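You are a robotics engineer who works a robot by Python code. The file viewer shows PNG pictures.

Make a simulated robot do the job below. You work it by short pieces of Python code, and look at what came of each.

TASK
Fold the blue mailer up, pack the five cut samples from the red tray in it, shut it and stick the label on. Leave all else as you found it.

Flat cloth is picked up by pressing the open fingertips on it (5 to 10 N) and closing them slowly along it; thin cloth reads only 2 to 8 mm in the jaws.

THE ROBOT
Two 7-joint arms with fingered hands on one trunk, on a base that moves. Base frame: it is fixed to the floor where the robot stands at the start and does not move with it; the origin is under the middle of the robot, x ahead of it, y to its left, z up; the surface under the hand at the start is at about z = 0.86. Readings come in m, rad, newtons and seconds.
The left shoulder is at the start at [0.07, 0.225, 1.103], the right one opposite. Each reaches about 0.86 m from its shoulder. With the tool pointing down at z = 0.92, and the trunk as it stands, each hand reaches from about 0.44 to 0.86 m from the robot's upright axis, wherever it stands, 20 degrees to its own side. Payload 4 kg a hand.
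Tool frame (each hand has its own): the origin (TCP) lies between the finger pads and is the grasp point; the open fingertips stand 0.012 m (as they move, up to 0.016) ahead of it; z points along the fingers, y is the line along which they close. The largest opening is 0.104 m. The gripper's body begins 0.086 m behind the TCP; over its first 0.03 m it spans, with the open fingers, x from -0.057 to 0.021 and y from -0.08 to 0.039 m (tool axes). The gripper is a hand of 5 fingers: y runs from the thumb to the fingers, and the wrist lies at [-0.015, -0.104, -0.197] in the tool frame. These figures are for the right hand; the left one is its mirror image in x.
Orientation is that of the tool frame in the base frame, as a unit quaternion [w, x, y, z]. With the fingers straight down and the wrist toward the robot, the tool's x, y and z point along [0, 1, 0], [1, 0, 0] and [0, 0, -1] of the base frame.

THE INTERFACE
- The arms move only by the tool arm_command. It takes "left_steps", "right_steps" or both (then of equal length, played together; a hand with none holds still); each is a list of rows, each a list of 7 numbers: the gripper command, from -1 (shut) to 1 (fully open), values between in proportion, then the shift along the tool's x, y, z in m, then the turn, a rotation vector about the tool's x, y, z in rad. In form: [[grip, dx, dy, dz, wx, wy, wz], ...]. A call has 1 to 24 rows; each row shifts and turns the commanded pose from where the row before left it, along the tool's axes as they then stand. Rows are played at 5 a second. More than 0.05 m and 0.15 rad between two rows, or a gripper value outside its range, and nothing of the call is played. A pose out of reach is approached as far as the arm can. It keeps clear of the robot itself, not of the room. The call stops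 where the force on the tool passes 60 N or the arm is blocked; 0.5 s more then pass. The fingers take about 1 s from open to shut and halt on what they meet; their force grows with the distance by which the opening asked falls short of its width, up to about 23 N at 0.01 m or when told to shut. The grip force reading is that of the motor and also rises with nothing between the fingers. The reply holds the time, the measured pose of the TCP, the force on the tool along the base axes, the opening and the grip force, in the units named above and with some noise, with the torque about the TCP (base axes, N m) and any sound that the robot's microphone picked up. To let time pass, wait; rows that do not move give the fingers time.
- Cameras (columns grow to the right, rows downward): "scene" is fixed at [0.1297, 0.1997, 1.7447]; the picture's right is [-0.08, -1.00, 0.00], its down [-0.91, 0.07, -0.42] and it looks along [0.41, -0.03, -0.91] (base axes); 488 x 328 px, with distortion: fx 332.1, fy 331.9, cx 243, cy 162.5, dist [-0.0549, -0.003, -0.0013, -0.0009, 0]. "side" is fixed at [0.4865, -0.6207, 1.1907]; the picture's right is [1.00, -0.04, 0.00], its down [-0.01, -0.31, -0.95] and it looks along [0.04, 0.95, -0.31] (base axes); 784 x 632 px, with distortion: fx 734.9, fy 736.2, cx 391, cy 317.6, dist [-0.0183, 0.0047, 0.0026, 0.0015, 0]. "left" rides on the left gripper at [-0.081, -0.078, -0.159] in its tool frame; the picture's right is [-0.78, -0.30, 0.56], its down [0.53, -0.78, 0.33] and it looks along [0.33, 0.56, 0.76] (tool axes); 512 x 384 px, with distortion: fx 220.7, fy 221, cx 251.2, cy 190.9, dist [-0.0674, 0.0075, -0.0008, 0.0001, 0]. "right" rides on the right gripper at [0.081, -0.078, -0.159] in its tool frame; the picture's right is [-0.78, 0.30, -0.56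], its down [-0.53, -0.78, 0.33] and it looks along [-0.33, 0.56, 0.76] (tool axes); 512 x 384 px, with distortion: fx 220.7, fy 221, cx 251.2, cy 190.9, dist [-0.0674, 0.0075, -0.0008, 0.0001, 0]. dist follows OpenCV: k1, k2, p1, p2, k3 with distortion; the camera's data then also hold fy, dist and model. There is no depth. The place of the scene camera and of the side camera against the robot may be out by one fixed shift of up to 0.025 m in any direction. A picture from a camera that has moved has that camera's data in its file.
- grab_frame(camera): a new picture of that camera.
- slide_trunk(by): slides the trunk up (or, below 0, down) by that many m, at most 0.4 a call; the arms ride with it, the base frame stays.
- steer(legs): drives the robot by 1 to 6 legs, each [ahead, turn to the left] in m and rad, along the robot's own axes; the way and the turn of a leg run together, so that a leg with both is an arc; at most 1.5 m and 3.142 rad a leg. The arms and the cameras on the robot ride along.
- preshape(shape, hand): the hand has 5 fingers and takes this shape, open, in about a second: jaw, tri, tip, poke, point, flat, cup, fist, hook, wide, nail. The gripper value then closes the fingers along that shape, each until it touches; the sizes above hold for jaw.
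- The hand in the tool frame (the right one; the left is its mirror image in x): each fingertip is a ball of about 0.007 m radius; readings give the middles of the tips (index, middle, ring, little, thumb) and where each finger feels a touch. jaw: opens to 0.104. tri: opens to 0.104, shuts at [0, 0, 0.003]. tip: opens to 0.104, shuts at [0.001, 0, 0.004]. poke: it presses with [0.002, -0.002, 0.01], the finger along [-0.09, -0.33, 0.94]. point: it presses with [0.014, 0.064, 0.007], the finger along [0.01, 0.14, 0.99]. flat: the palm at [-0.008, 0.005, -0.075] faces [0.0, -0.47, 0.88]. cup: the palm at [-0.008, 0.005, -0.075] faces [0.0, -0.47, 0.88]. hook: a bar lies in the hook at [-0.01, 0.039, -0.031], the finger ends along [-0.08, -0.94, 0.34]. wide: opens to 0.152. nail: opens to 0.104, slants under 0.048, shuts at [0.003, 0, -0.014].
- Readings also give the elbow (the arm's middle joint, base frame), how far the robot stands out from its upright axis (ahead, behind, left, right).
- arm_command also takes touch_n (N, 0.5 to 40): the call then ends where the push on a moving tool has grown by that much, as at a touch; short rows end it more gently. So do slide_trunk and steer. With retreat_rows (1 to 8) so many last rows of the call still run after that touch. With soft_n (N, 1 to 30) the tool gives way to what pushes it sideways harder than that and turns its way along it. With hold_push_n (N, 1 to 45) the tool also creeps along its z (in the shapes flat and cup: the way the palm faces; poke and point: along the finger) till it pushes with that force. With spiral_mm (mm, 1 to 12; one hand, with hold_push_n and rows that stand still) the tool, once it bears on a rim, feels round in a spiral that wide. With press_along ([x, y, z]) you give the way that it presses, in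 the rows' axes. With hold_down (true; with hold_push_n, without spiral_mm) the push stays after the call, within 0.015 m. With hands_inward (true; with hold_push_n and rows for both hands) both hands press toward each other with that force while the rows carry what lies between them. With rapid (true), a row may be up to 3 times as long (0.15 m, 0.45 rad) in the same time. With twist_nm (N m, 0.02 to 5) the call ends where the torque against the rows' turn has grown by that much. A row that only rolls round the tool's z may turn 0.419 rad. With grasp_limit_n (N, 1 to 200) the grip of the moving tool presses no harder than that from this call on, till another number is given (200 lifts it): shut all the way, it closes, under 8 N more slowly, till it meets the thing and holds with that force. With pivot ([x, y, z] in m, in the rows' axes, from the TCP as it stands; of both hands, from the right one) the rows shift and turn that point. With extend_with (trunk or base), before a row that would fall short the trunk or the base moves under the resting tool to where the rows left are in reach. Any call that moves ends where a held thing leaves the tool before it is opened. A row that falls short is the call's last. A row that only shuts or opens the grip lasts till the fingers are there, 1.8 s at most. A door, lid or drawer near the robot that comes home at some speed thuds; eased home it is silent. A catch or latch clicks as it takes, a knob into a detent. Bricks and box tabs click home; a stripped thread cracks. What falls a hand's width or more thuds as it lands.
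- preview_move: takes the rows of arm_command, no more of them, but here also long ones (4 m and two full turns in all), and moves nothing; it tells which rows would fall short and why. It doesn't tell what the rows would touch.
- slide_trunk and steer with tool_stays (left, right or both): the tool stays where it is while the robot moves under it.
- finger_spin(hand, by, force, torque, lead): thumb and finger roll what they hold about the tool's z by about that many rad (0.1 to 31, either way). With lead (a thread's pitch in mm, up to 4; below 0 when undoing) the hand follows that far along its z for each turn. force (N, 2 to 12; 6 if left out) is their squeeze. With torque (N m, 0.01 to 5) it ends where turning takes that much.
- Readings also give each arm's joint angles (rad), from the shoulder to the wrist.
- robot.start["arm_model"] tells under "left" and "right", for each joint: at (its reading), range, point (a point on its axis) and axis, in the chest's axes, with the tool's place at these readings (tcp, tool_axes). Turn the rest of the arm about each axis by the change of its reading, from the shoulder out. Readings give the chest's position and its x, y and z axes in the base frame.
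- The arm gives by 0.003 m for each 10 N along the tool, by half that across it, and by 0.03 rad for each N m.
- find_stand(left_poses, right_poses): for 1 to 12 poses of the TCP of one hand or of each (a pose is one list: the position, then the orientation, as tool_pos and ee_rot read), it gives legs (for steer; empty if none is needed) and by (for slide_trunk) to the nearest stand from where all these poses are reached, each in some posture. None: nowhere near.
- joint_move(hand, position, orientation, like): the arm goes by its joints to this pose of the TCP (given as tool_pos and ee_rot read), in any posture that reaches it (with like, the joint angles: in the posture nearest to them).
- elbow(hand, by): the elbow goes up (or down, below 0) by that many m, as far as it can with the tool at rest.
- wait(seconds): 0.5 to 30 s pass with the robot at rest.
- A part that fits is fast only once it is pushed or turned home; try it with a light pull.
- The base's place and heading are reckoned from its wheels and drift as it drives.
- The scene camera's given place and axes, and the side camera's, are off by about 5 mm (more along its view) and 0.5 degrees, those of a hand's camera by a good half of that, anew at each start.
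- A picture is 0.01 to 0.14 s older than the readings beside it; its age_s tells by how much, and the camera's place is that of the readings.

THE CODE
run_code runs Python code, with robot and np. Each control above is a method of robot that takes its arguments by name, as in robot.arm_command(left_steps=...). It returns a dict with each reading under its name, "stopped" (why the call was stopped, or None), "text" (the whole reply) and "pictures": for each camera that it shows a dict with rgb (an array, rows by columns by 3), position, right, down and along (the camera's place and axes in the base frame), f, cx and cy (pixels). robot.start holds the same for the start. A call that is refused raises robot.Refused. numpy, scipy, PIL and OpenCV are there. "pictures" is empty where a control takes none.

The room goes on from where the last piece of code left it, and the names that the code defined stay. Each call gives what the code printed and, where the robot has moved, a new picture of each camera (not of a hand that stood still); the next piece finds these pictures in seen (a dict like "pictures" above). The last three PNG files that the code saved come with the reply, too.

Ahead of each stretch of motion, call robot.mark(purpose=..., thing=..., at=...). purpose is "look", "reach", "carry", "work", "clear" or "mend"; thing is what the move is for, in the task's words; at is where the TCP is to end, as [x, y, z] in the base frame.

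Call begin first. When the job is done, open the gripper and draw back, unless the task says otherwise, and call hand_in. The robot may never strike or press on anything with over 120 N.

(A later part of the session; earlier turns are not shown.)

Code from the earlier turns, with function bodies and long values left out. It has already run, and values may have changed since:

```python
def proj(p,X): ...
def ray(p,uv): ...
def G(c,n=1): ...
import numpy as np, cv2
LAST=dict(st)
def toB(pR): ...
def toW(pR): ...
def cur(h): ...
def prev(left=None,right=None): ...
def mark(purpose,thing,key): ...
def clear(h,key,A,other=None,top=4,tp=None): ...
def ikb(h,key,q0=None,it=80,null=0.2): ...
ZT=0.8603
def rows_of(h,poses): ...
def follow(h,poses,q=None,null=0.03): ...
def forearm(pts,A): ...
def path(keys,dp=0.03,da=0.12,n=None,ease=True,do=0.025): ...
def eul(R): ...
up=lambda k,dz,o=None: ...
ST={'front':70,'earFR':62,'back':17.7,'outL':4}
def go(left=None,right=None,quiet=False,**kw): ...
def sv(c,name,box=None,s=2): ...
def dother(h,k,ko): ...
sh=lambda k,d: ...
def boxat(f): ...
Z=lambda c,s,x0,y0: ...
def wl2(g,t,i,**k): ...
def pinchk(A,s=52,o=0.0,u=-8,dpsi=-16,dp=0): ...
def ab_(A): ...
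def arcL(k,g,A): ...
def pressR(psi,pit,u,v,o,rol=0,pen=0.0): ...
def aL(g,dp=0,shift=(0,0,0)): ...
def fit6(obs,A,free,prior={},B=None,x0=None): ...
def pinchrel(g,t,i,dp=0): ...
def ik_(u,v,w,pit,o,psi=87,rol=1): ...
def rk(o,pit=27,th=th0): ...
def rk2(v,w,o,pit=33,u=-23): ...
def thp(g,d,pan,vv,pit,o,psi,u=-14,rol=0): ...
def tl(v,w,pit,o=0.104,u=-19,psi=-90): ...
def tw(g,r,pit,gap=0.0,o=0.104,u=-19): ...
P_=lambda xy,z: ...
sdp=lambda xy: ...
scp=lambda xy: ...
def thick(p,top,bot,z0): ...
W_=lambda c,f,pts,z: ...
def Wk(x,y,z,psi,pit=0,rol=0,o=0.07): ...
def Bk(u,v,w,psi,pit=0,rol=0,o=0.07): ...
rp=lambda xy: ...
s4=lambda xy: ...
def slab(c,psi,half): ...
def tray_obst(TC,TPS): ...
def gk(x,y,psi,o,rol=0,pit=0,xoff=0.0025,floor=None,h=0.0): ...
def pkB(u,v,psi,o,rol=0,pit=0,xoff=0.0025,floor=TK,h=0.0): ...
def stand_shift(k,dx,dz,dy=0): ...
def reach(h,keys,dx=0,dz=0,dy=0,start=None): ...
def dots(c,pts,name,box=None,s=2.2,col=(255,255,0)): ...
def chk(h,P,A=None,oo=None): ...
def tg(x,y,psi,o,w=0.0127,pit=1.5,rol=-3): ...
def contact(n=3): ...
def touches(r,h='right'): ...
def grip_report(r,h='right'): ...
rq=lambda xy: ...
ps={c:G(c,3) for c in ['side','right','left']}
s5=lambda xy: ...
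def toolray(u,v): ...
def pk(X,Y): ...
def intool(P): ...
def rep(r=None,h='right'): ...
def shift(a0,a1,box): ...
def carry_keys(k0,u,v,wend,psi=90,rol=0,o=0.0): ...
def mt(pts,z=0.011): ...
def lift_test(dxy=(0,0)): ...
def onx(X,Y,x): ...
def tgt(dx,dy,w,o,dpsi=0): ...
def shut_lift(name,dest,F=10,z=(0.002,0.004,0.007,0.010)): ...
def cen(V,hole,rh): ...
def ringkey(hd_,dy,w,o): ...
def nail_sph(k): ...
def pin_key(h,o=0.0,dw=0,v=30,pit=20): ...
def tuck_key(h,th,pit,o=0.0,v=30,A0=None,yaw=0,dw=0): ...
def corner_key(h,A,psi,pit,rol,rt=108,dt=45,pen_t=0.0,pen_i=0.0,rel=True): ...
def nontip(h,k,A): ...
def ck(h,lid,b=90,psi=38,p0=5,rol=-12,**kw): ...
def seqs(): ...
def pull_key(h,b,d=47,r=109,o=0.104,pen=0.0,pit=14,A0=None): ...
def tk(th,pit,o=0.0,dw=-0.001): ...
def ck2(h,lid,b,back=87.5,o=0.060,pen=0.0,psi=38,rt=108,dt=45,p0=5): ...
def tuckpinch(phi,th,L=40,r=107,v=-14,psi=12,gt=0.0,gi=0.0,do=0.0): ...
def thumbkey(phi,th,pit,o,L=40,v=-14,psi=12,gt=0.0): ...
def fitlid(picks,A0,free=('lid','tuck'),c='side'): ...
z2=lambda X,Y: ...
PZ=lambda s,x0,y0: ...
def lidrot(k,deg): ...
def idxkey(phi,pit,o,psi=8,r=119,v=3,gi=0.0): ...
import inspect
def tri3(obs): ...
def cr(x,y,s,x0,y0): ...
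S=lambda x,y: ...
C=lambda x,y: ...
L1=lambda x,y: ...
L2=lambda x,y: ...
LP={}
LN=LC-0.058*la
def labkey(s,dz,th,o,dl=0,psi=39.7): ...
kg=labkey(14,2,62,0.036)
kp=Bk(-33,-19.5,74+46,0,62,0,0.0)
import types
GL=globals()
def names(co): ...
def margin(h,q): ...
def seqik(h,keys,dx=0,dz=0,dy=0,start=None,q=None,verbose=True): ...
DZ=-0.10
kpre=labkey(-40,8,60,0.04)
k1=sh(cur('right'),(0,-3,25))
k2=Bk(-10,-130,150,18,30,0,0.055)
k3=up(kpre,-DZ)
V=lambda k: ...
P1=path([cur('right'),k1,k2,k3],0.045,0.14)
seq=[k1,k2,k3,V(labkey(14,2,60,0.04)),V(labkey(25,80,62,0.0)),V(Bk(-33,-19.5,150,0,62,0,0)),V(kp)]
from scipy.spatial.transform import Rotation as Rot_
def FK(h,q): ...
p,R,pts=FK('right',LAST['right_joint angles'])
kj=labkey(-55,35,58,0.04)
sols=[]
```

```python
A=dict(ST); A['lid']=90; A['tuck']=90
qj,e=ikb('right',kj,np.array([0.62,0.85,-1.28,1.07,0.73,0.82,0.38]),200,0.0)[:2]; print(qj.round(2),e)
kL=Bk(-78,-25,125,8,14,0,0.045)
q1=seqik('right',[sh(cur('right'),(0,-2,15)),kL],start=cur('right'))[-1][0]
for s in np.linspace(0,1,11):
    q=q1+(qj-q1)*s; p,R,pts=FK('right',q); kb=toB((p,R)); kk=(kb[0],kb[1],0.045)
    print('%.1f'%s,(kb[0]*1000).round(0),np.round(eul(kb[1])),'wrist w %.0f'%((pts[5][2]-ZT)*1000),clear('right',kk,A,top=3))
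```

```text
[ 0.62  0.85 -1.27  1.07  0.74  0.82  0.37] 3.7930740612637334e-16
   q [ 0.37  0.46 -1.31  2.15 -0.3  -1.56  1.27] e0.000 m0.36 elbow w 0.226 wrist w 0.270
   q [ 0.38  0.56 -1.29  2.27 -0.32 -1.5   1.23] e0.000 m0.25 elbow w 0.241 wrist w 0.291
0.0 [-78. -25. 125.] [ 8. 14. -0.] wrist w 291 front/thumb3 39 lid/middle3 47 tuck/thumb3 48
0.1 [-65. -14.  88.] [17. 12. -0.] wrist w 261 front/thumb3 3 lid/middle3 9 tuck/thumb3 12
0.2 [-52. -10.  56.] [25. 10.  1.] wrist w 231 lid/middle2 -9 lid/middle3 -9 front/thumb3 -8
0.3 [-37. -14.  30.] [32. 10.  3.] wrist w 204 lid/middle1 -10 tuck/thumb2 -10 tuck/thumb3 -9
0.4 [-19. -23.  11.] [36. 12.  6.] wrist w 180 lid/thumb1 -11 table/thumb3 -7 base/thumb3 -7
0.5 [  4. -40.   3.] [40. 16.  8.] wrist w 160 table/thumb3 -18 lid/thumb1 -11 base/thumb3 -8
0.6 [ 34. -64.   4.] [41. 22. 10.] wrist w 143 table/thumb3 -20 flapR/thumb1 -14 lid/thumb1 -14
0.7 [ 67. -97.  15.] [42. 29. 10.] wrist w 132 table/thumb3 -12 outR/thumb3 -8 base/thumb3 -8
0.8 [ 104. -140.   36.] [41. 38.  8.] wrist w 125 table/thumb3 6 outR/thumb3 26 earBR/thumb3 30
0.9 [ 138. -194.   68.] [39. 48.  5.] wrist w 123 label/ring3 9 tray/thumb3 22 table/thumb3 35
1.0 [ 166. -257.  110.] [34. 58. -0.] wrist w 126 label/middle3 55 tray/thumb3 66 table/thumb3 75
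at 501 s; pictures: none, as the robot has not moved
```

```python
def spline_keys(keys,n):
    from scipy.interpolate import CubicSpline
    from scipy.spatial.transform import RotationSpline
    P=np.array([k[0] for k in keys]); Rs=Rot_.from_matrix([k[1] for k in keys]); O=np.array([k[2] for k in keys])
    dd=[max(np.linalg.norm(P[i+1]-P[i])/0.045,(Rs[i].inv()*Rs[i+1]).magnitude()/0.135) for i in range(len(keys)-1)]
    t=np.r_[0,np.cumsum(dd)]; t/=t[-1]
    cs=CubicSpline(t,P,bc_type='natural'); rs=RotationSpline(t,Rs)
    u=np.linspace(0,1,n+1)[1:]; u=0.65*u+0.35*(0.5-0.5*np.cos(np.pi*u))
    return [(cs(x),rs(x).as_matrix(),float(np.interp(x,t,O))) for x in u]
def stepmax(P,k0):
    Q=[k0]+list(P); return max(np.linalg.norm(Q[i+1][0]-Q[i][0]) for i in range(len(P))), max(Rot_.from_matrix(Q[i][1].T@Q[i+1][1]).magnitude() for i in range(len(P)))
# poses on the wrist's straight line for a few elbow places
for qq in ([0.45,0.62,-1.1,1.9,0.1,0,0.9],[0.45,0.7,-1.0,1.75,0.2,0,0.8],[0.5,0.8,-1.1,1.7,0.2,0,0.8],[0.5,0.8,-1.2,1.6,0.2,0,0.9],[0.4,0.6,-0.9,1.7,0.2,0,0.8],[0.4,0.8,-0.9,1.7,0.2,0,0.8]):
    p,R,pts=FK('right',np.array(qq)); kb=toB((p,R)); print(qq,(kb[0]*1000).round(0),np.round(eul(kb[1])),'elb',pts[3].round(2),'wr',pts[5].round(2))
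```

```text
[0.45, 0.62, -1.1, 1.9, 0.1, 0, 0.9] [-16.  91. 207.] [61. 52. 19.] elb [ 0.24 -0.37  1.12] wr [ 0.37 -0.09  1.1 ]
[0.45, 0.7, -1.0, 1.75, 0.2, 0, 0.8] [ 68.  -1. 163.] [48. 46. 14.] elb [ 0.23 -0.4   1.14] wr [ 0.42 -0.15  1.08]
[0.5, 0.8, -1.1, 1.7, 0.2, 0, 0.8] [ 70. -53. 116.] [45. 38.  9.] elb [ 0.24 -0.42  1.16] wr [ 0.43 -0.19  1.07]
[0.5, 0.8, -1.2, 1.6, 0.2, 0, 0.9] [ 48. -75.  48.] [41. 29. 14.] elb [ 0.24 -0.42  1.16] wr [ 0.42 -0.21  1.02]
[0.4, 0.6, -0.9, 1.7, 0.2, 0, 0.8] [ 89.  12. 174.] [45. 49. 18.] elb [ 0.23 -0.37  1.11] wr [ 0.43 -0.14  1.08]
[0.4, 0.8, -0.9, 1.7, 0.2, 0, 0.8] [103. -90. 144.] [39. 42. 10.] elb [ 0.22 -0.42  1.15] wr [ 0.44 -0.22  1.08]
at 501 s; pictures: none, as the robot has not moved
```

```python
def pv(left=None,right=None):
    kw={}
    if left is not None: kw['left_steps']=rows_of('left',left)
    if right is not None: kw['right_steps']=rows_of('right',right)
    r=robot.preview_move(**kw); return r['text'].split('\n')[0][:150]
x=rows_of('right',[k1]); print(type(x), x if len(x)<3 else '')
kj=labkey(-45,22,59,0.04)
res={}
for (u,v,w,ps_,th) in [(20,-70,160,30,38),(20,-70,160,30,46),(20,-70,190,30,50),(20,-50,170,38,46),(0,-50,170,25,50),(0,-60,150,20,45),(40,-90,150,30,45),(40,-90,180,34,56),(0,-40,180,30,58),(-10,-60,160,15,55)]:
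    keys=[cur('right'),Bk(-80,-10,102,6,14,0,0.06),Bk(u,v,w,ps_,th,0,0.05),kj]
    P=spline_keys(keys,15); o=follow('right',P)
    try: t=pv(right=P)
    except Exception as e: t=str(e)[:100]
    print((u,v,w,ps_,th),np.round(stepmax(P,cur('right')),3),o[-1][0].round(2),'min|q6| %.2f'%min(abs(x[0][5]) for x in o),t)
```

```text
<class 'list'> [[0.23076923076923084, -0.003039654896265599, 0.0038930211147427296, -0.024690177899557054, 0.0, 0.0, 0.0]]
(20, -70, 160, 30, 38) [0.035 0.111] [ 0.27  0.32  0.1   0.97 -0.93  0.93  1.14] min|q6| 0.20 right hand would fall short: row 13, 14, 15 (row 13: joint 7 at its end (1 is at the shoulder); short by 0.011 m and 0.035 rad; another posture of the
(20, -70, 160, 30, 46) [0.037 0.122] [ 1.1   0.71 -2.3   0.98 -1.63 -1.2   2.98] min|q6| 0.45 right hand would fall short: row 13, 14, 15 (row 13: joint 7 at its end (1 is at the shoulder); short by 0.017 m and 0.017 rad; another posture of the
(20, -70, 190, 30, 50) [0.039 0.13 ] [ 1.1   0.71 -2.3   0.98 -1.63 -1.19  2.98] min|q6| 0.50 right hand would fall short: row 13, 14, 15 (row 13: joint 7 at its end (1 is at the shoulder); short by 0.017 m and 0.0 rad; another posture of the a
(20, -50, 170, 38, 46) [0.041 0.137] [ 1.1   0.71 -2.31  0.98 -1.62 -1.2   2.98] min|q6| 0.20 right hand would fall short: row 13, 14, 15 (row 13: joint 7 at its end (1 is at the shoulder); short by 0.024 m and 0.017 rad; another posture of the
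(0, -50, 170, 25, 50) [0.041 0.129] [ 1.09  0.72 -2.29  0.98 -1.64 -1.19  2.98] min|q6| 0.64 right hand would fall short: row 13, 14, 15 (row 13: joint 7 at its end (1 is at the shoulder); short by 0.005 m and 0.0 rad; another posture of the a
(0, -60, 150, 20, 45) [0.037 0.113] [ 1.09  0.72 -2.29  0.98 -1.64 -1.19  2.98] min|q6| 0.63 right hand would fall short: row 13, 14, 15 (row 13: joint 7 at its end (1 is at the shoulder); short by 0.007 m and 0.0 rad; another posture of the a
(40, -90, 150, 30, 45) [0.035 0.114] [ 1.1   0.71 -2.31  0.98 -1.63 -1.2   2.98] min|q6| 0.38 right hand would fall short: row 13, 14, 15 (row 13: joint 7 at its end (1 is at the shoulder); short by 0.019 m and 0.017 rad; another posture of the
(40, -90, 180, 34, 56) [0.039 0.139] [ 1.1   0.71 -2.31  0.98 -1.62 -1.2   2.98] min|q6| 0.55 right hand would fall short: row 13, 14, 15 (row 13: joint 7 at its end (1 is at the shoulder); short by 0.023 m and 0.0 rad; another posture of the a
(0, -40, 180, 30, 58) [0.045 0.15 ] [ 1.09  0.71 -2.29  0.98 -1.64 -1.19  2.98] min|q6| 0.74 right hand would fall short: row 13, 14, 15 (row 13: joint 7 at its end (1 is at the shoulder); short by 0.005 m and 0.0 rad; another posture of the a
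(-10, -60, 160, 15, 55) [0.041 0.132] [ 1.09  0.72 -2.27  0.98 -1.65 -1.18  2.98] min|q6| 0.81 right hand would fall short: row 14, 15 (row 14: joint 7 at its end (1 is at the shoulder); short by 0.031 m and 0.035 rad; another posture of the arm
at 501 s; pictures: scene, side
```

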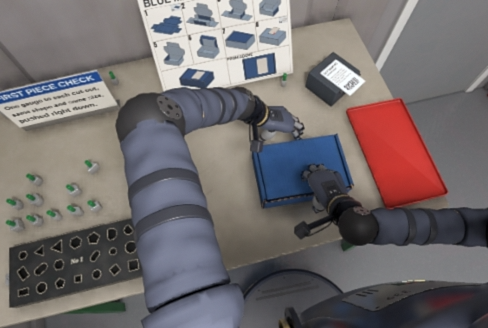

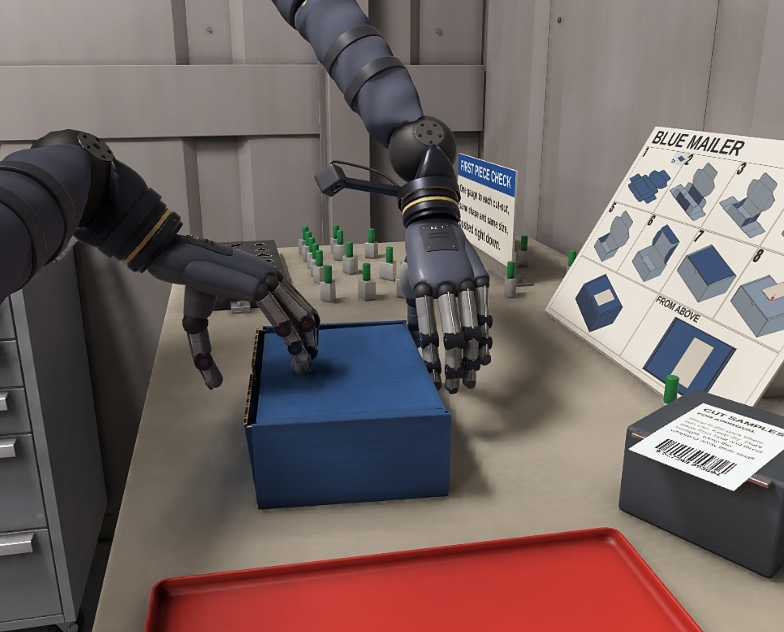

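```python
def pv(left=None,right=None):
    kw={}
    if left is not None: kw['left_steps']=rows_of('left',left)
    if right is not None: kw['right_steps']=rows_of('right',right)
    r=robot.preview_move(**kw); return r['text'].split('\n')[0][:110]
for (u,v,w) in [(20,-70,150),(50,-90,170)]:
  for ps_ in (30,36,42,48):
    for th in (24,30,36,42):
        keys=[cur('right'),Bk(-80,-10,102,7,12,0,0.06),Bk(u,v,w,ps_,th,0,0.05),kj]
        P=spline_keys(keys,16); o=follow('right',P)
        try: t=pv(right=P)
        except Exception as e: t=str(e)[:100]
        print((u,v,w,ps_,th),o[-1][0][[2,4,5,6]].round(2),'min|q6| %.2f'%min(abs(x[0][5]) for x in o),t[:90])
```

```text
(20, -70, 150, 30, 24) [-0.28 -0.43  0.81  0.94] min|q6| 0.01 every row is in reach
(20, -70, 150, 30, 30) [-0.06 -0.72  0.87  1.06] min|q6| 0.08 every row is in reach
(20, -70, 150, 30, 36) [ 0.1  -0.93  0.93  1.14] min|q6| 0.12 every row is in reach
(20, -70, 150, 30, 42) [-2.31 -1.63 -1.2   2.98] min|q6| 0.28 right hand would fall short: row 14, 15, 16 (row 14: joint 7 at its end (1 is at the shoul
(20, -70, 150, 36, 24) [-0.42 -0.25  0.79  0.85] min|q6| 0.02 every row is in reach
(20, -70, 150, 36, 30) [-0.22 -0.52  0.82  0.98] min|q6| 0.09 every row is in reach
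(20, -70, 150, 36, 36) [-0.02 -0.77  0.88  1.08] min|q6| 0.02 every row is in reach
(20, -70, 150, 36, 42) [ 0.1  -0.93  0.93  1.14] min|q6| 0.23 every row is in reach
(20, -70, 150, 42, 24) [-0.59 -0.02  0.78  0.74] min|q6| 0.04 every row is in reach
(20, -70, 150, 42, 30) [-0.38 -0.29  0.79  0.87] min|q6| 0.05 every row is in reach
(20, -70, 150, 42, 36) [-0.19 -0.55  0.83  0.99] min|q6| 0.04 every row is in reach
(20, -70, 150, 42, 42) [-0.01 -0.79  0.89  1.09] min|q6| 0.07 every row is in reach
(20, -70, 150, 48, 24) [-0.82  0.25  0.79  0.6 ] min|q6| 0.07 every row is in reach
(20, -70, 150, 48, 30) [-0.58 -0.03  0.78  0.74] min|q6| 0.01 every row is in reach
(20, -70, 150, 48, 36) [-0.37 -0.31  0.79  0.88] min|q6| 0.08 every row is in reach
(20, -70, 150, 48, 42) [-0.17 -0.57  0.83  1.  ] min|q6| 0.02 every row is in reach
(50, -90, 170, 30, 24) [-0.43 -0.24  0.79  0.84] min|q6| 0.06 every row is in reach
(50, -90, 170, 30, 30) [-0.23 -0.5   0.82  0.97] min|q6| 0.03 every row is in reach
(50, -90, 170, 30, 36) [-0.02 -0.78  0.88  1.08] min|q6| 0.10 every row is in reach
(50, -90, 170, 30, 42) [ 0.11 -0.94  0.94  1.14] min|q6| 0.12 every row is in reach
(50, -90, 170, 36, 24) [-0.61 -0.    0.78  0.73] min|q6| 0.00 every row is in reach
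(50, -90, 170, 36, 30) [-0.38 -0.29  0.79  0.87] min|q6| 0.05 every row is in reach
(50, -90, 170, 36, 36) [-0.18 -0.57  0.83  1.  ] min|q6| 0.07 every row is in reach
(50, -90, 170, 36, 42) [ 0.01 -0.82  0.9   1.1 ] min|q6| 0.02 every row is in reach
(50, -90, 170, 42, 24) [-0.82  0.25  0.79  0.6 ] min|q6| 0.04 every row is in reach
(50, -90, 170, 42, 30) [-0.57 -0.05  0.78  0.75] min|q6| 0.06 every row is in reach
(50, -90, 170, 42, 36) [-0.35 -0.34  0.8   0.89] min|q6| 0.00 every row is in reach
(50, -90, 170, 42, 42) [-0.15 -0.6   0.84  1.01] min|q6| 0.10 every row is in reach
(50, -90, 170, 48, 24) [-1.15  0.6   0.84  0.44] min|q6| 0.06 every row is in reach
(50, -90, 170, 48, 30) [-0.82  0.26  0.79  0.6 ] min|q6| 0.00 every row is in reach
(50, -90, 170, 48, 36) [-0.56 -0.06  0.78  0.76] min|q6| 0.07 every row is in reach
(50, -90, 170, 48, 42) [-0.33 -0.36  0.8   0.9 ] min|q6| 0.02 every row is in reach
at 501 s; pictures: scene, side
```

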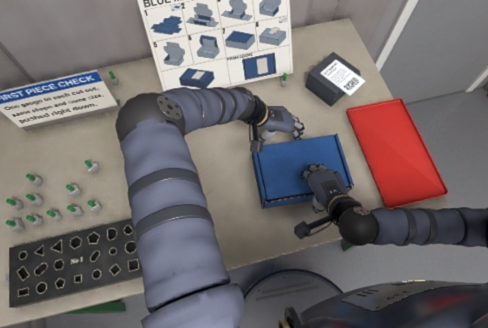

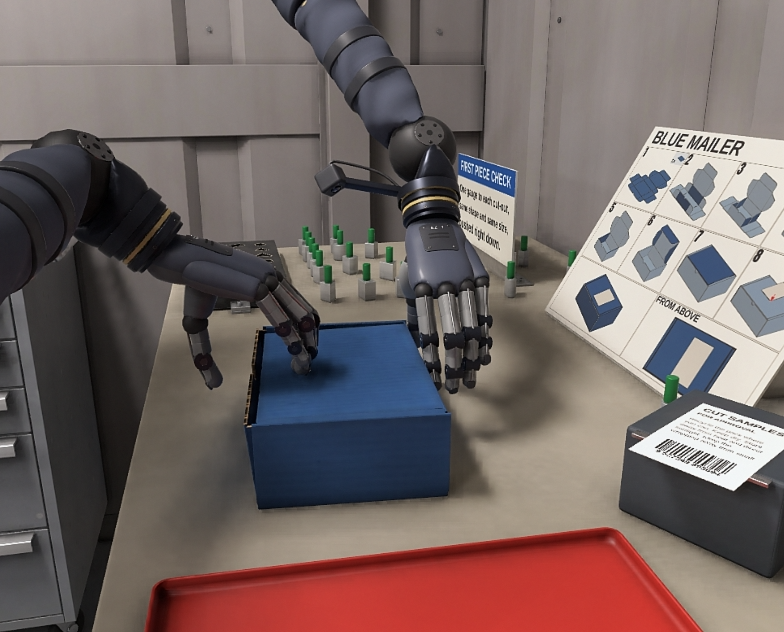

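```python
keys=[cur('right'),Bk(-80,-11,101,8,11,0,0.06),Bk(25,-90,138,40,26,0,0.05),kj]
PR=spline_keys(keys,15)
kw_=Bk(62,100,135,-72,0,0,0.006)
PL=spline_keys([cur('left'),Bk(97,44,68,-88.3,0,0,0.104),Bk(97,58,112,-85,0,0,0.085),kw_],11); PL=PL+[PL[-1]]*4
print(stepmax(PR,cur('right')),stepmax(PL,cur('left')))
for kr,kl in zip(PR,PL):
    print((kr[0]*1000).round(0),np.round(eul(kr[1])),clear('right',kr,A,top=2),'|',(kl[0]*1000).round(0),round(kl[2],3),clear('left',kl,A,top=1),'| d',dother('right',kr,kl))
print(pv(left=PL,right=PR)); print(follow('right',PR)[-1][0].round(2))
```

```text
(np.float64(0.03394398617086986), 0.10955024418990274) (np.float64(0.015857210286528457), 0.04379204658032964)
[-81. -10.  98.] [ 7. 11. -0.] lid/middle3 19 front/thumb3 29 | [92. 43. 64.] 0.104 back/index2 4 | d (np.float64(0.09793793902426945), 'middle1-index1')
[-75. -17. 116.] [12. 12.  0.] front/thumb3 35 lid/middle3 39 | [100.  45.  72.] 0.102 back/index3 12 | d (np.float64(0.10277144380935761), 'middle1-index1')
[-66. -25. 131.] [17. 14.  0.] front/thumb3 40 lid/thumb3 48 | [103.  47.  83.] 0.097 back/index3 17 | d (np.float64(0.10098921767618248), 'middle2-index1')
[-53. -35. 141.] [22. 16.  0.] front/thumb3 45 lid/thumb3 50 | [102.  52.  98.] 0.091 back/index3 23 | d (np.float64(0.09229704909355367), 'middle2-index1')
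[-35. -47. 146.] [28. 18.  0.] front/thumb3 51 lid/thumb3 52 | [ 97.  58. 112.] 0.085 outL/thumb3 30 | d (np.float64(0.08041395607507223), 'middle2-index1')
[-13. -61. 145.] [34. 20.  0.] lid/thumb3 49 topR/thumb3 53 | [ 91.  65. 122.] 0.07 topL/thumb3 36 | d (np.float64(0.07288339809439214), 'middle2-index1')
[ 10. -78. 141.] [38. 24.  0.] topR/thumb3 41 inR/thumb3 42 | [ 85.  73. 129.] 0.054 topL/thumb3 40 | d (np.float64(0.0774810908355693), 'index2-index1')
[ 35. -98. 136.] [41. 28. -0.] topR/thumb3 32 inR/thumb3 33 | [ 78.  80. 132.] 0.04 lid/index3 43 | d (np.float64(0.09717103855111335), 'index2-index1')
[  59. -121.  130.] [42. 32. -0.] topR/thumb3 29 outR/thumb3 29 | [ 72.  88. 134.] 0.027 lid/index3 45 | d (np.float64(0.12826688601186584), 'index2-middle1')
[  82. -145.  123.] [41. 37. -1.] outR/thumb3 40 topR/thumb3 41 | [ 67.  94. 135.] 0.015 lid/middle3 45 | d (np.float64(0.16506746191168511), 'index2-middle1')
[ 104. -169.  117.] [39. 43. -1.] outR/thumb3 59 topR/thumb3 61 | [ 62. 100. 135.] 0.006 lid/middle3 45 | d (np.float64(0.2040937899690736), 'index2-middle1')
[ 125. -193.  111.] [38. 48. -1.] label/ring3 54 tray/thumb3 66 | [ 62. 100. 135.] 0.006 lid/middle3 45 | d (np.float64(0.23322004730562002), 'index2-middle1')
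[ 143. -215.  106.] [36. 52. -0.] label/middle3 45 tray/thumb3 62 | [ 62. 100. 135.] 0.006 lid/middle3 45 | d (np.float64(0.26083037616637816), 'index2-middle1')
[ 160. -235.  101.] [35. 56. -0.] label/middle3 41 tray/thumb3 62 | [ 62. 100. 135.] 0.006 lid/middle3 45 | d (np.float64(0.28582001444484073), 'index2-middle1')
[ 174. -252.   97.] [34. 59.  0.] label/middle3 38 tray/wrist 49 | [ 62. 100. 135.] 0.006 lid/middle3 45 | d (np.float64(0.30755102032190745), 'index2-middle1')
every row is in reach
[ 0.33  0.59 -0.47  0.97 -0.18  0.78  0.81]
at 501 s; pictures: scene, side
```

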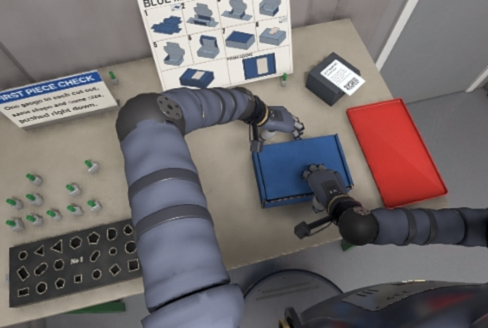

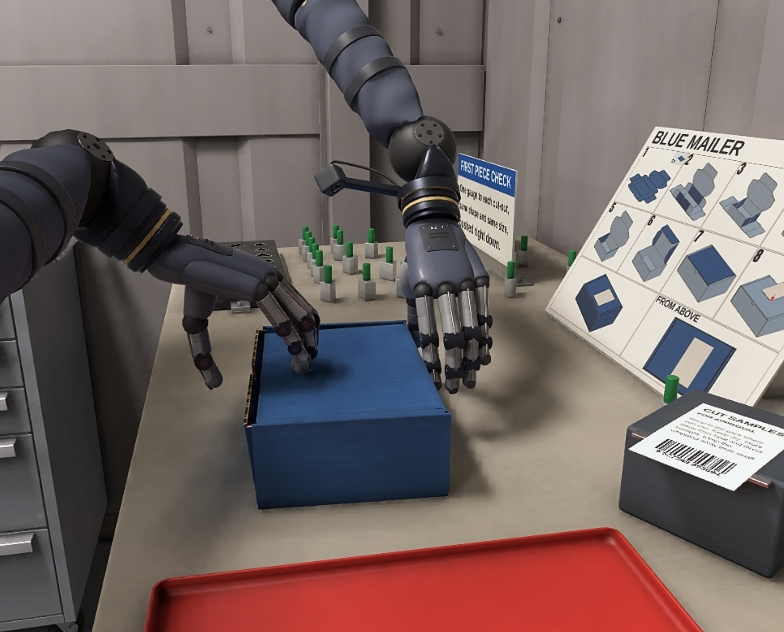

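```python
mark('reach','label',kj)
r=go(left=PL,right=PR)
ps['side']=G('side',3); sv('side','side_now.png',(200,280,784,600),2)
ps['right']=G('right',2); sv('right','right_now.png',(100,60,400,320),4)
```

```text
t 504.6 stopped: None
left tcp [ 64.8  99.6 132.7] err [ 2.8 -0.4 -2.3] rot err 0.008 F [-0.4  0.3  0.6] open 0.005 ff 0.0 
    thumb [ 62.  110.3 129.8] index [ 62.8  88.5 128.8] q [ 1.78  0.41 -2.5   1.61 -0.33  0.19  1.94] elbow [0.34 0.39 1.42]
right tcp [ 171.6 -251.8   96.2] err [-2.1 -0.  -0.8] rot err 0.007 F [-0.2 -1.3 -0.2] open 0.0391 ff 0.2 
    thumb [ 161.9 -259.2   71.3] index [ 182.7 -236.6  116.8] q [ 0.33  0.61 -0.53  0.98 -0.1   0.76  0.78] elbow [ 0.22 -0.38  1.11]
   | left joints allow a turn about the tool's z of: [5.934, 0.0]
   | right joints allow a turn about the tool's z of: [1.745, -4.014]
   | stops so far: 1, the hardest at 60 N
at 505 s; pictures: scene, right, left, side, side_now.png, right_now.png
```

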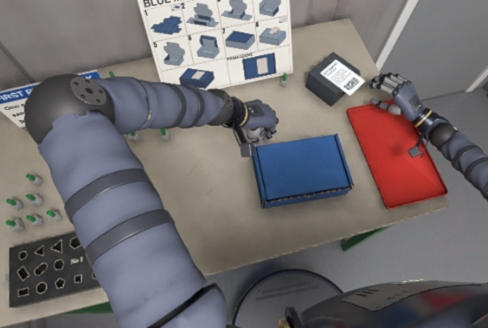

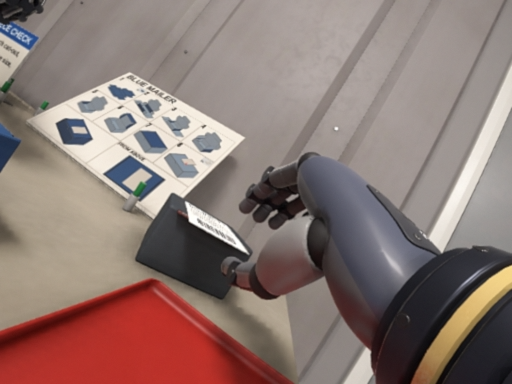

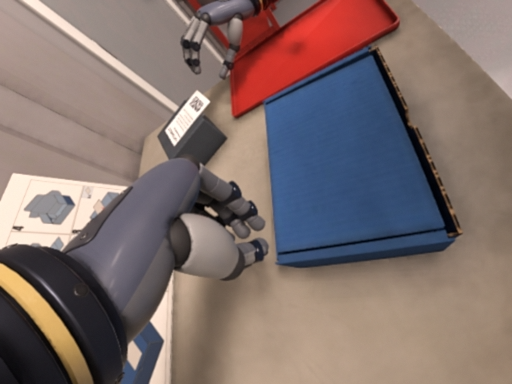

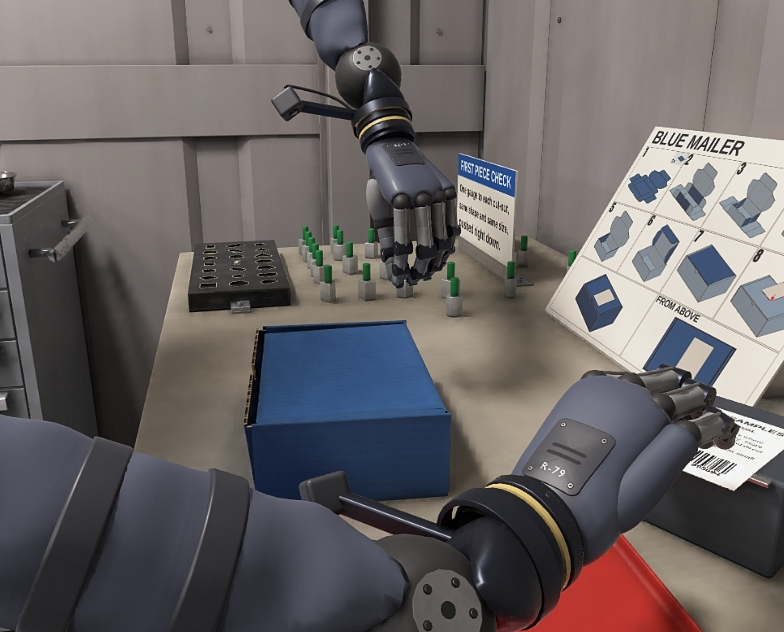

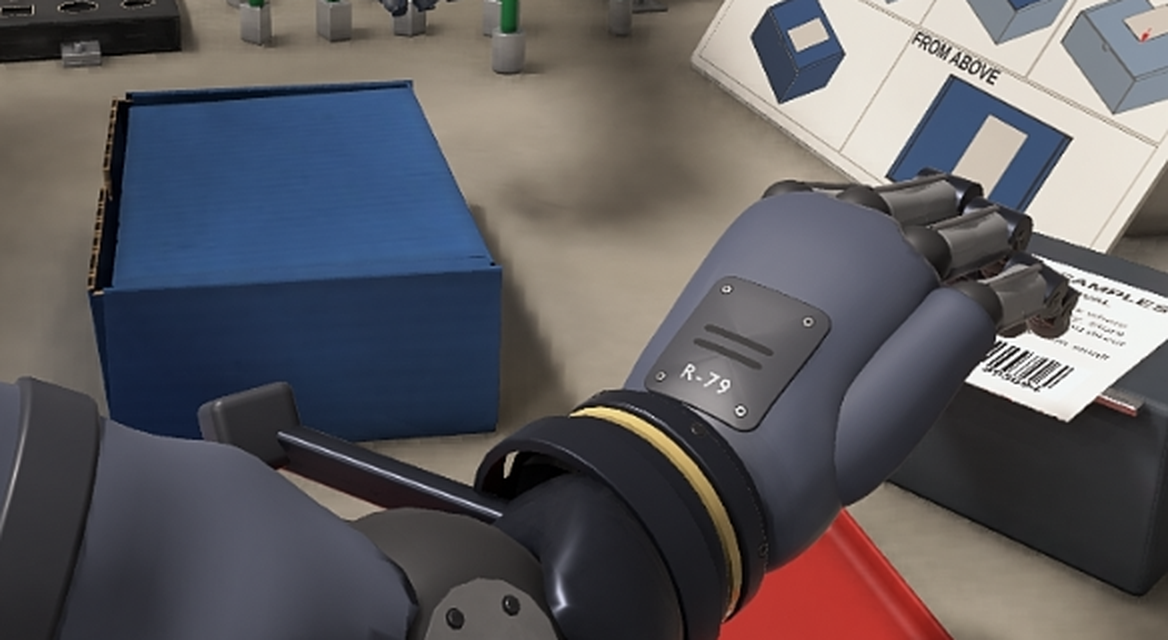

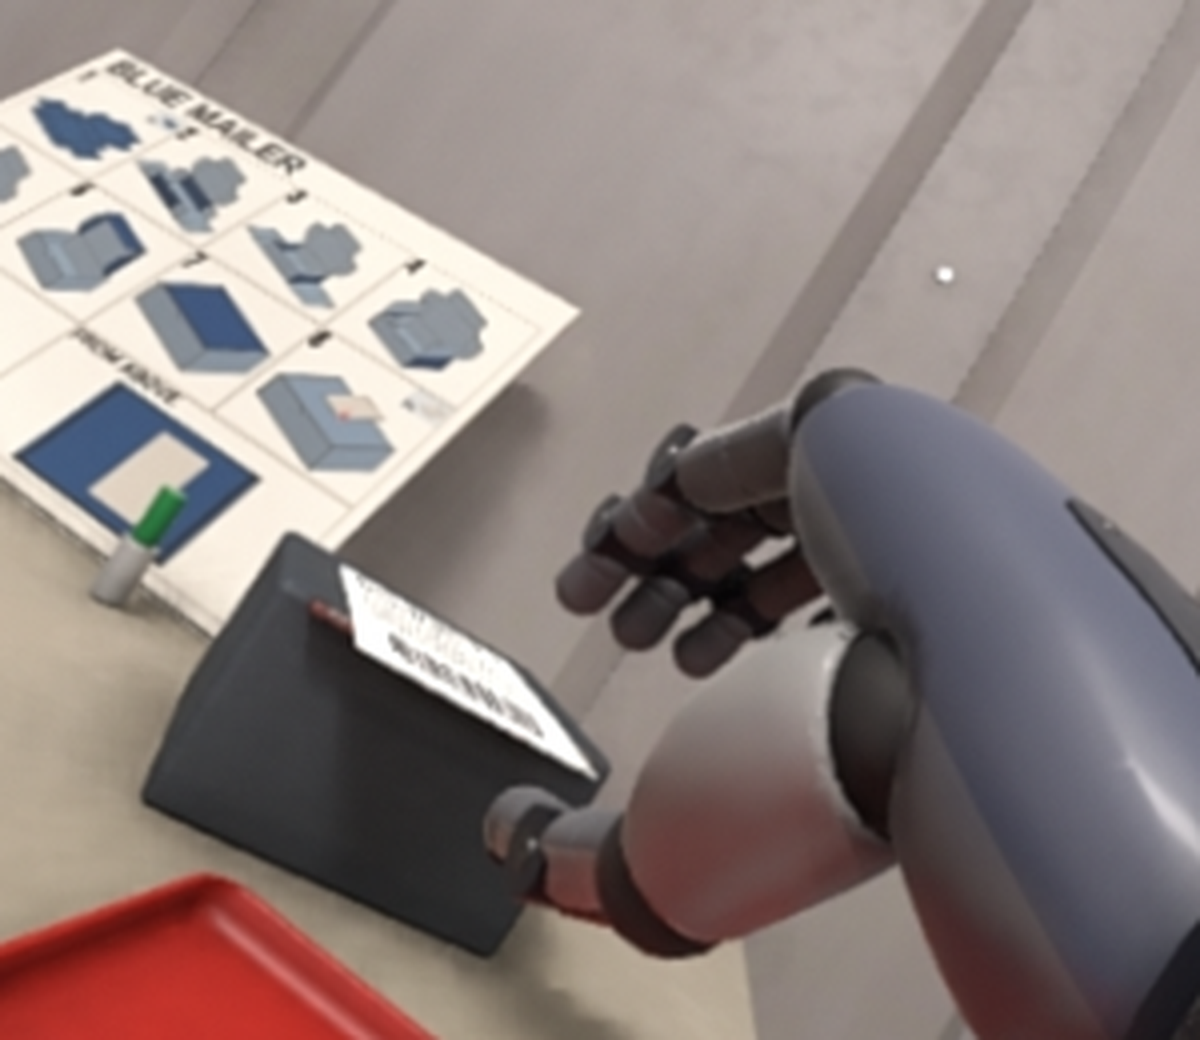

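```python
pR=ps['right']; pic_label3=pR
for n,(x,y) in dict(NL=(355,648),NR=(597,779),FL=(339,565),peelL=(311,606)).items():
    uv=cr(x,y,4,100,60); print(n,np.round(uv,1),proj(pR,LP[n]).round(1))
    d=np.asarray(ray(pR,uv)).ravel(); d/=np.linalg.norm(d); o=np.array(pR['position']); X=o+d*((LP[n]-o)@d); print('   miss mm',((X-LP[n])*1000).round(1))
sv('right','diag_r.png',(95,145,175,210),14)
ps['scene']=G('scene',10); sv('scene','diag_s.png',(232,45,287,85),20)
ps['left']=G('left',2); sv('left','left_now.png',(130,0,490,290),3.3)
```

```text
NL [188.4 221.6] [[190.  221.7]]
   miss mm [-0.8  1.2 -0.7]
NR [248.9 254.4] [[251.4 254.2]]
   miss mm [-0.7  2.2 -1.6]
FL [184.4 200.9] [[185.5 201.4]]
   miss mm [-1.   1.5 -0.2]
peelL [177.4 211.1] [[177.4 211.7]]
   miss mm [-0.1  0.3  0.5]
at 505 s; pictures: diag_r.png, diag_s.png, left_now.png
```

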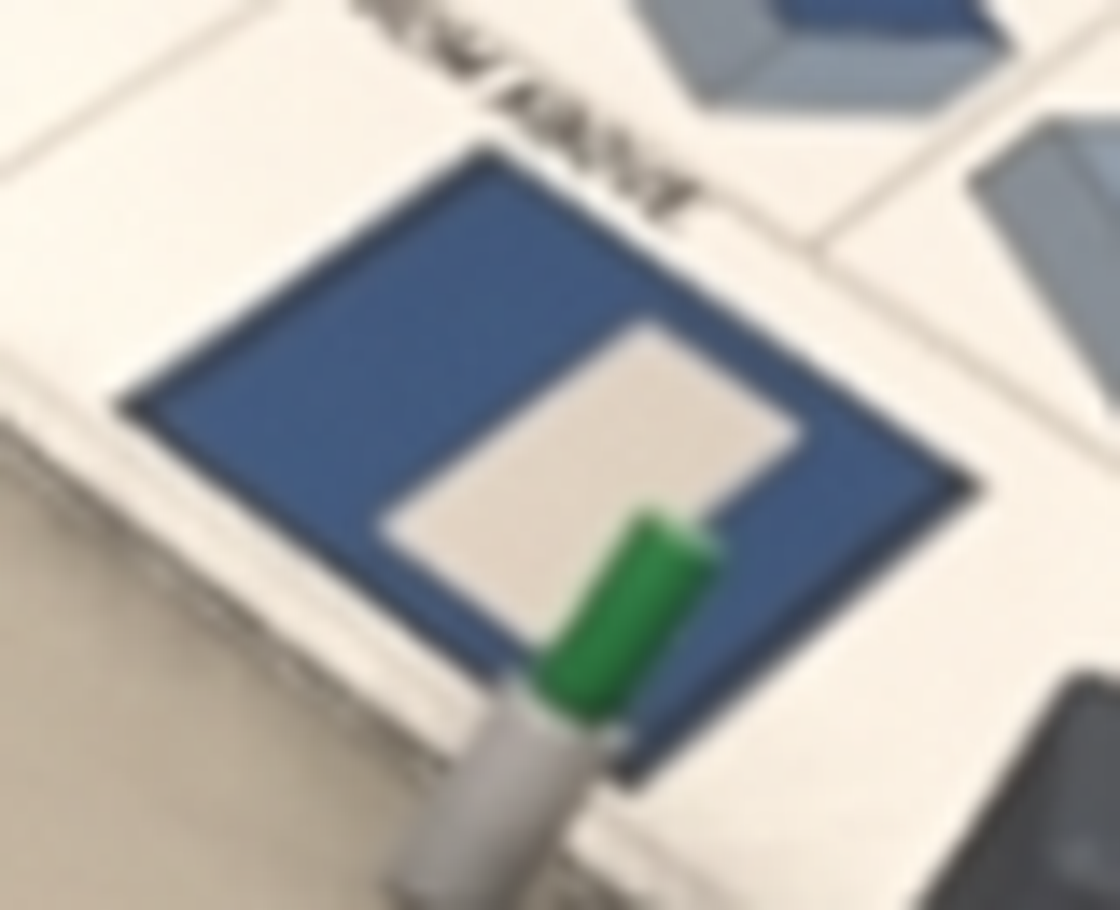

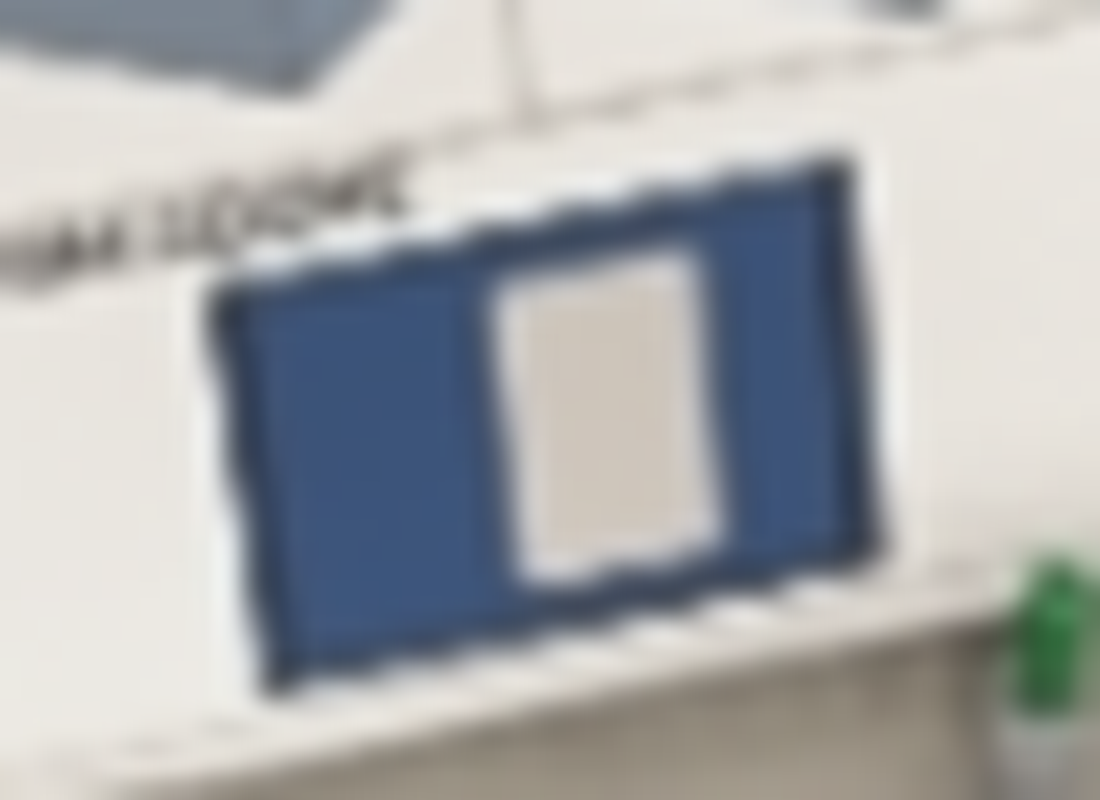

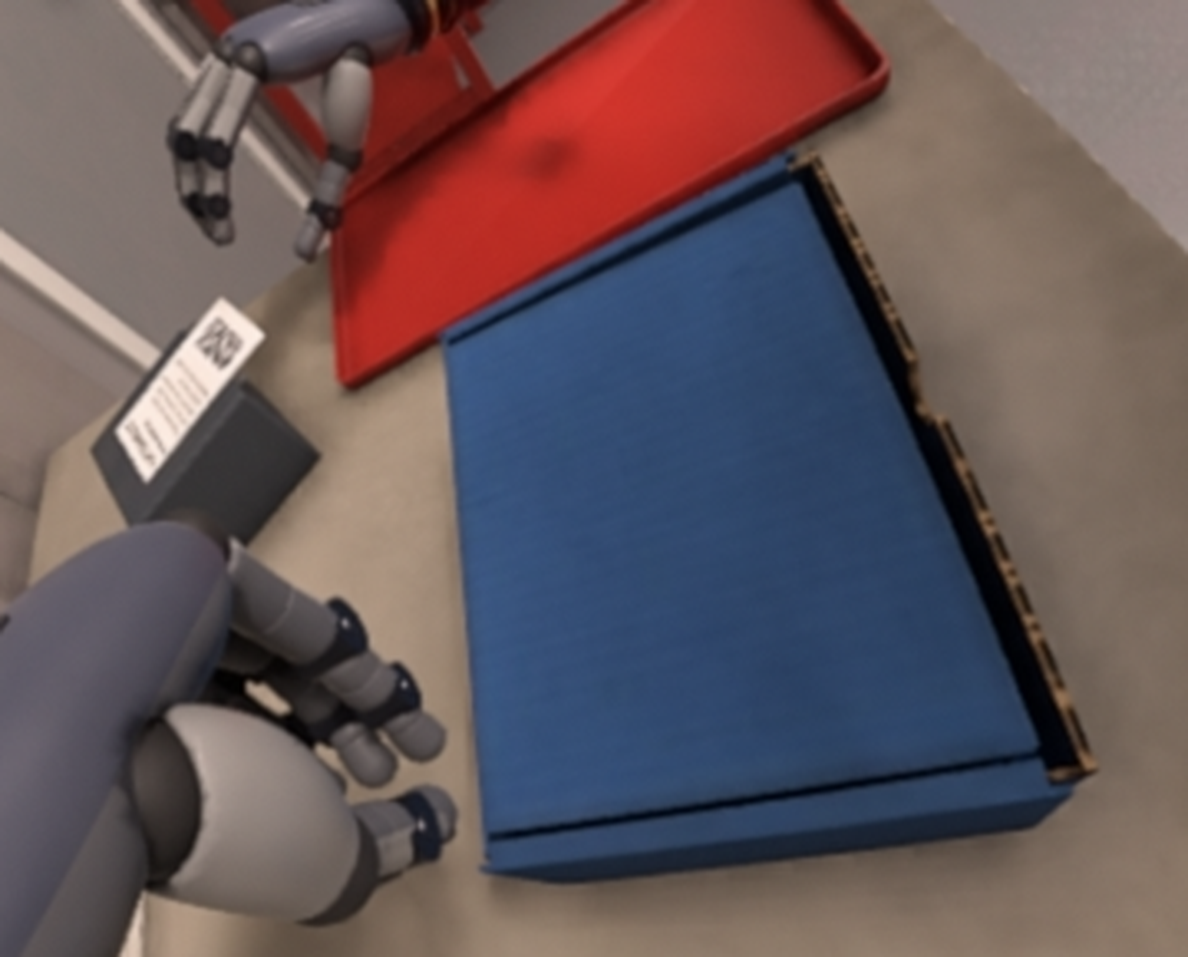

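```python
LN=LN+np.array([-0.0005,0.001,-0.0006])
kg=labkey(14.5,2,62,0.028,dl=1.5)
P=spline_keys([cur('right'),labkey(-12,8,61,0.036,dl=1),kg],5)
for k in P: print(clear('right',k,A,top=3))
mark('reach','label',kg)
r=go(right=P,grasp_limit_n=8)
rep(r,'right')
ps['right']=G('right',2); sv('right','right_now.png',(150,110,350,290),6)
ps['left']=G('left',3); sv('left','left_now.png',(140,20,270,160),8)
```

```text
label/middle3 30 tray/wrist 43 disp/middle3 52
label/middle3 21 tray/wrist 35 disp/middle3 39
label/thumb3 14 disp/middle3 25 tray/wrist 29
label/thumb3 7 disp/middle3 14 tray/wrist 26
label/middle3 7 disp/middle3 9 tray/wrist 26
t 506.4 stopped: None
right tcp [ 220.6 -217.6   73.6] err [-0.9 -1.8 -2.8] rot err 0.014 F [-0.4  0.1  0.5] open 0.029 ff 0.1 
    thumb [ 213.4 -221.5   53.6] index [ 227.9 -205.1   90. ] q [ 0.57  0.39 -0.57  0.51 -0.14  0.98  0.71] elbow [ 0.29 -0.31  1.12]
   | right joints allow a turn about the tool's z of: [1.571, -0.175]
   | stops so far: 1, the hardest at 60 N
TCP [ 220.6 -217.6   73.6] open 0.029 ff 0.1 F [-0.4, 0.1, 0.5] mean None None
  i tip [ 6.3 20.6  3.6] w90.0
  t tip [  0.8 -21.5   2.4] w53.6
at 506 s; pictures: scene, right, side, right_now.png, left_now.png
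```

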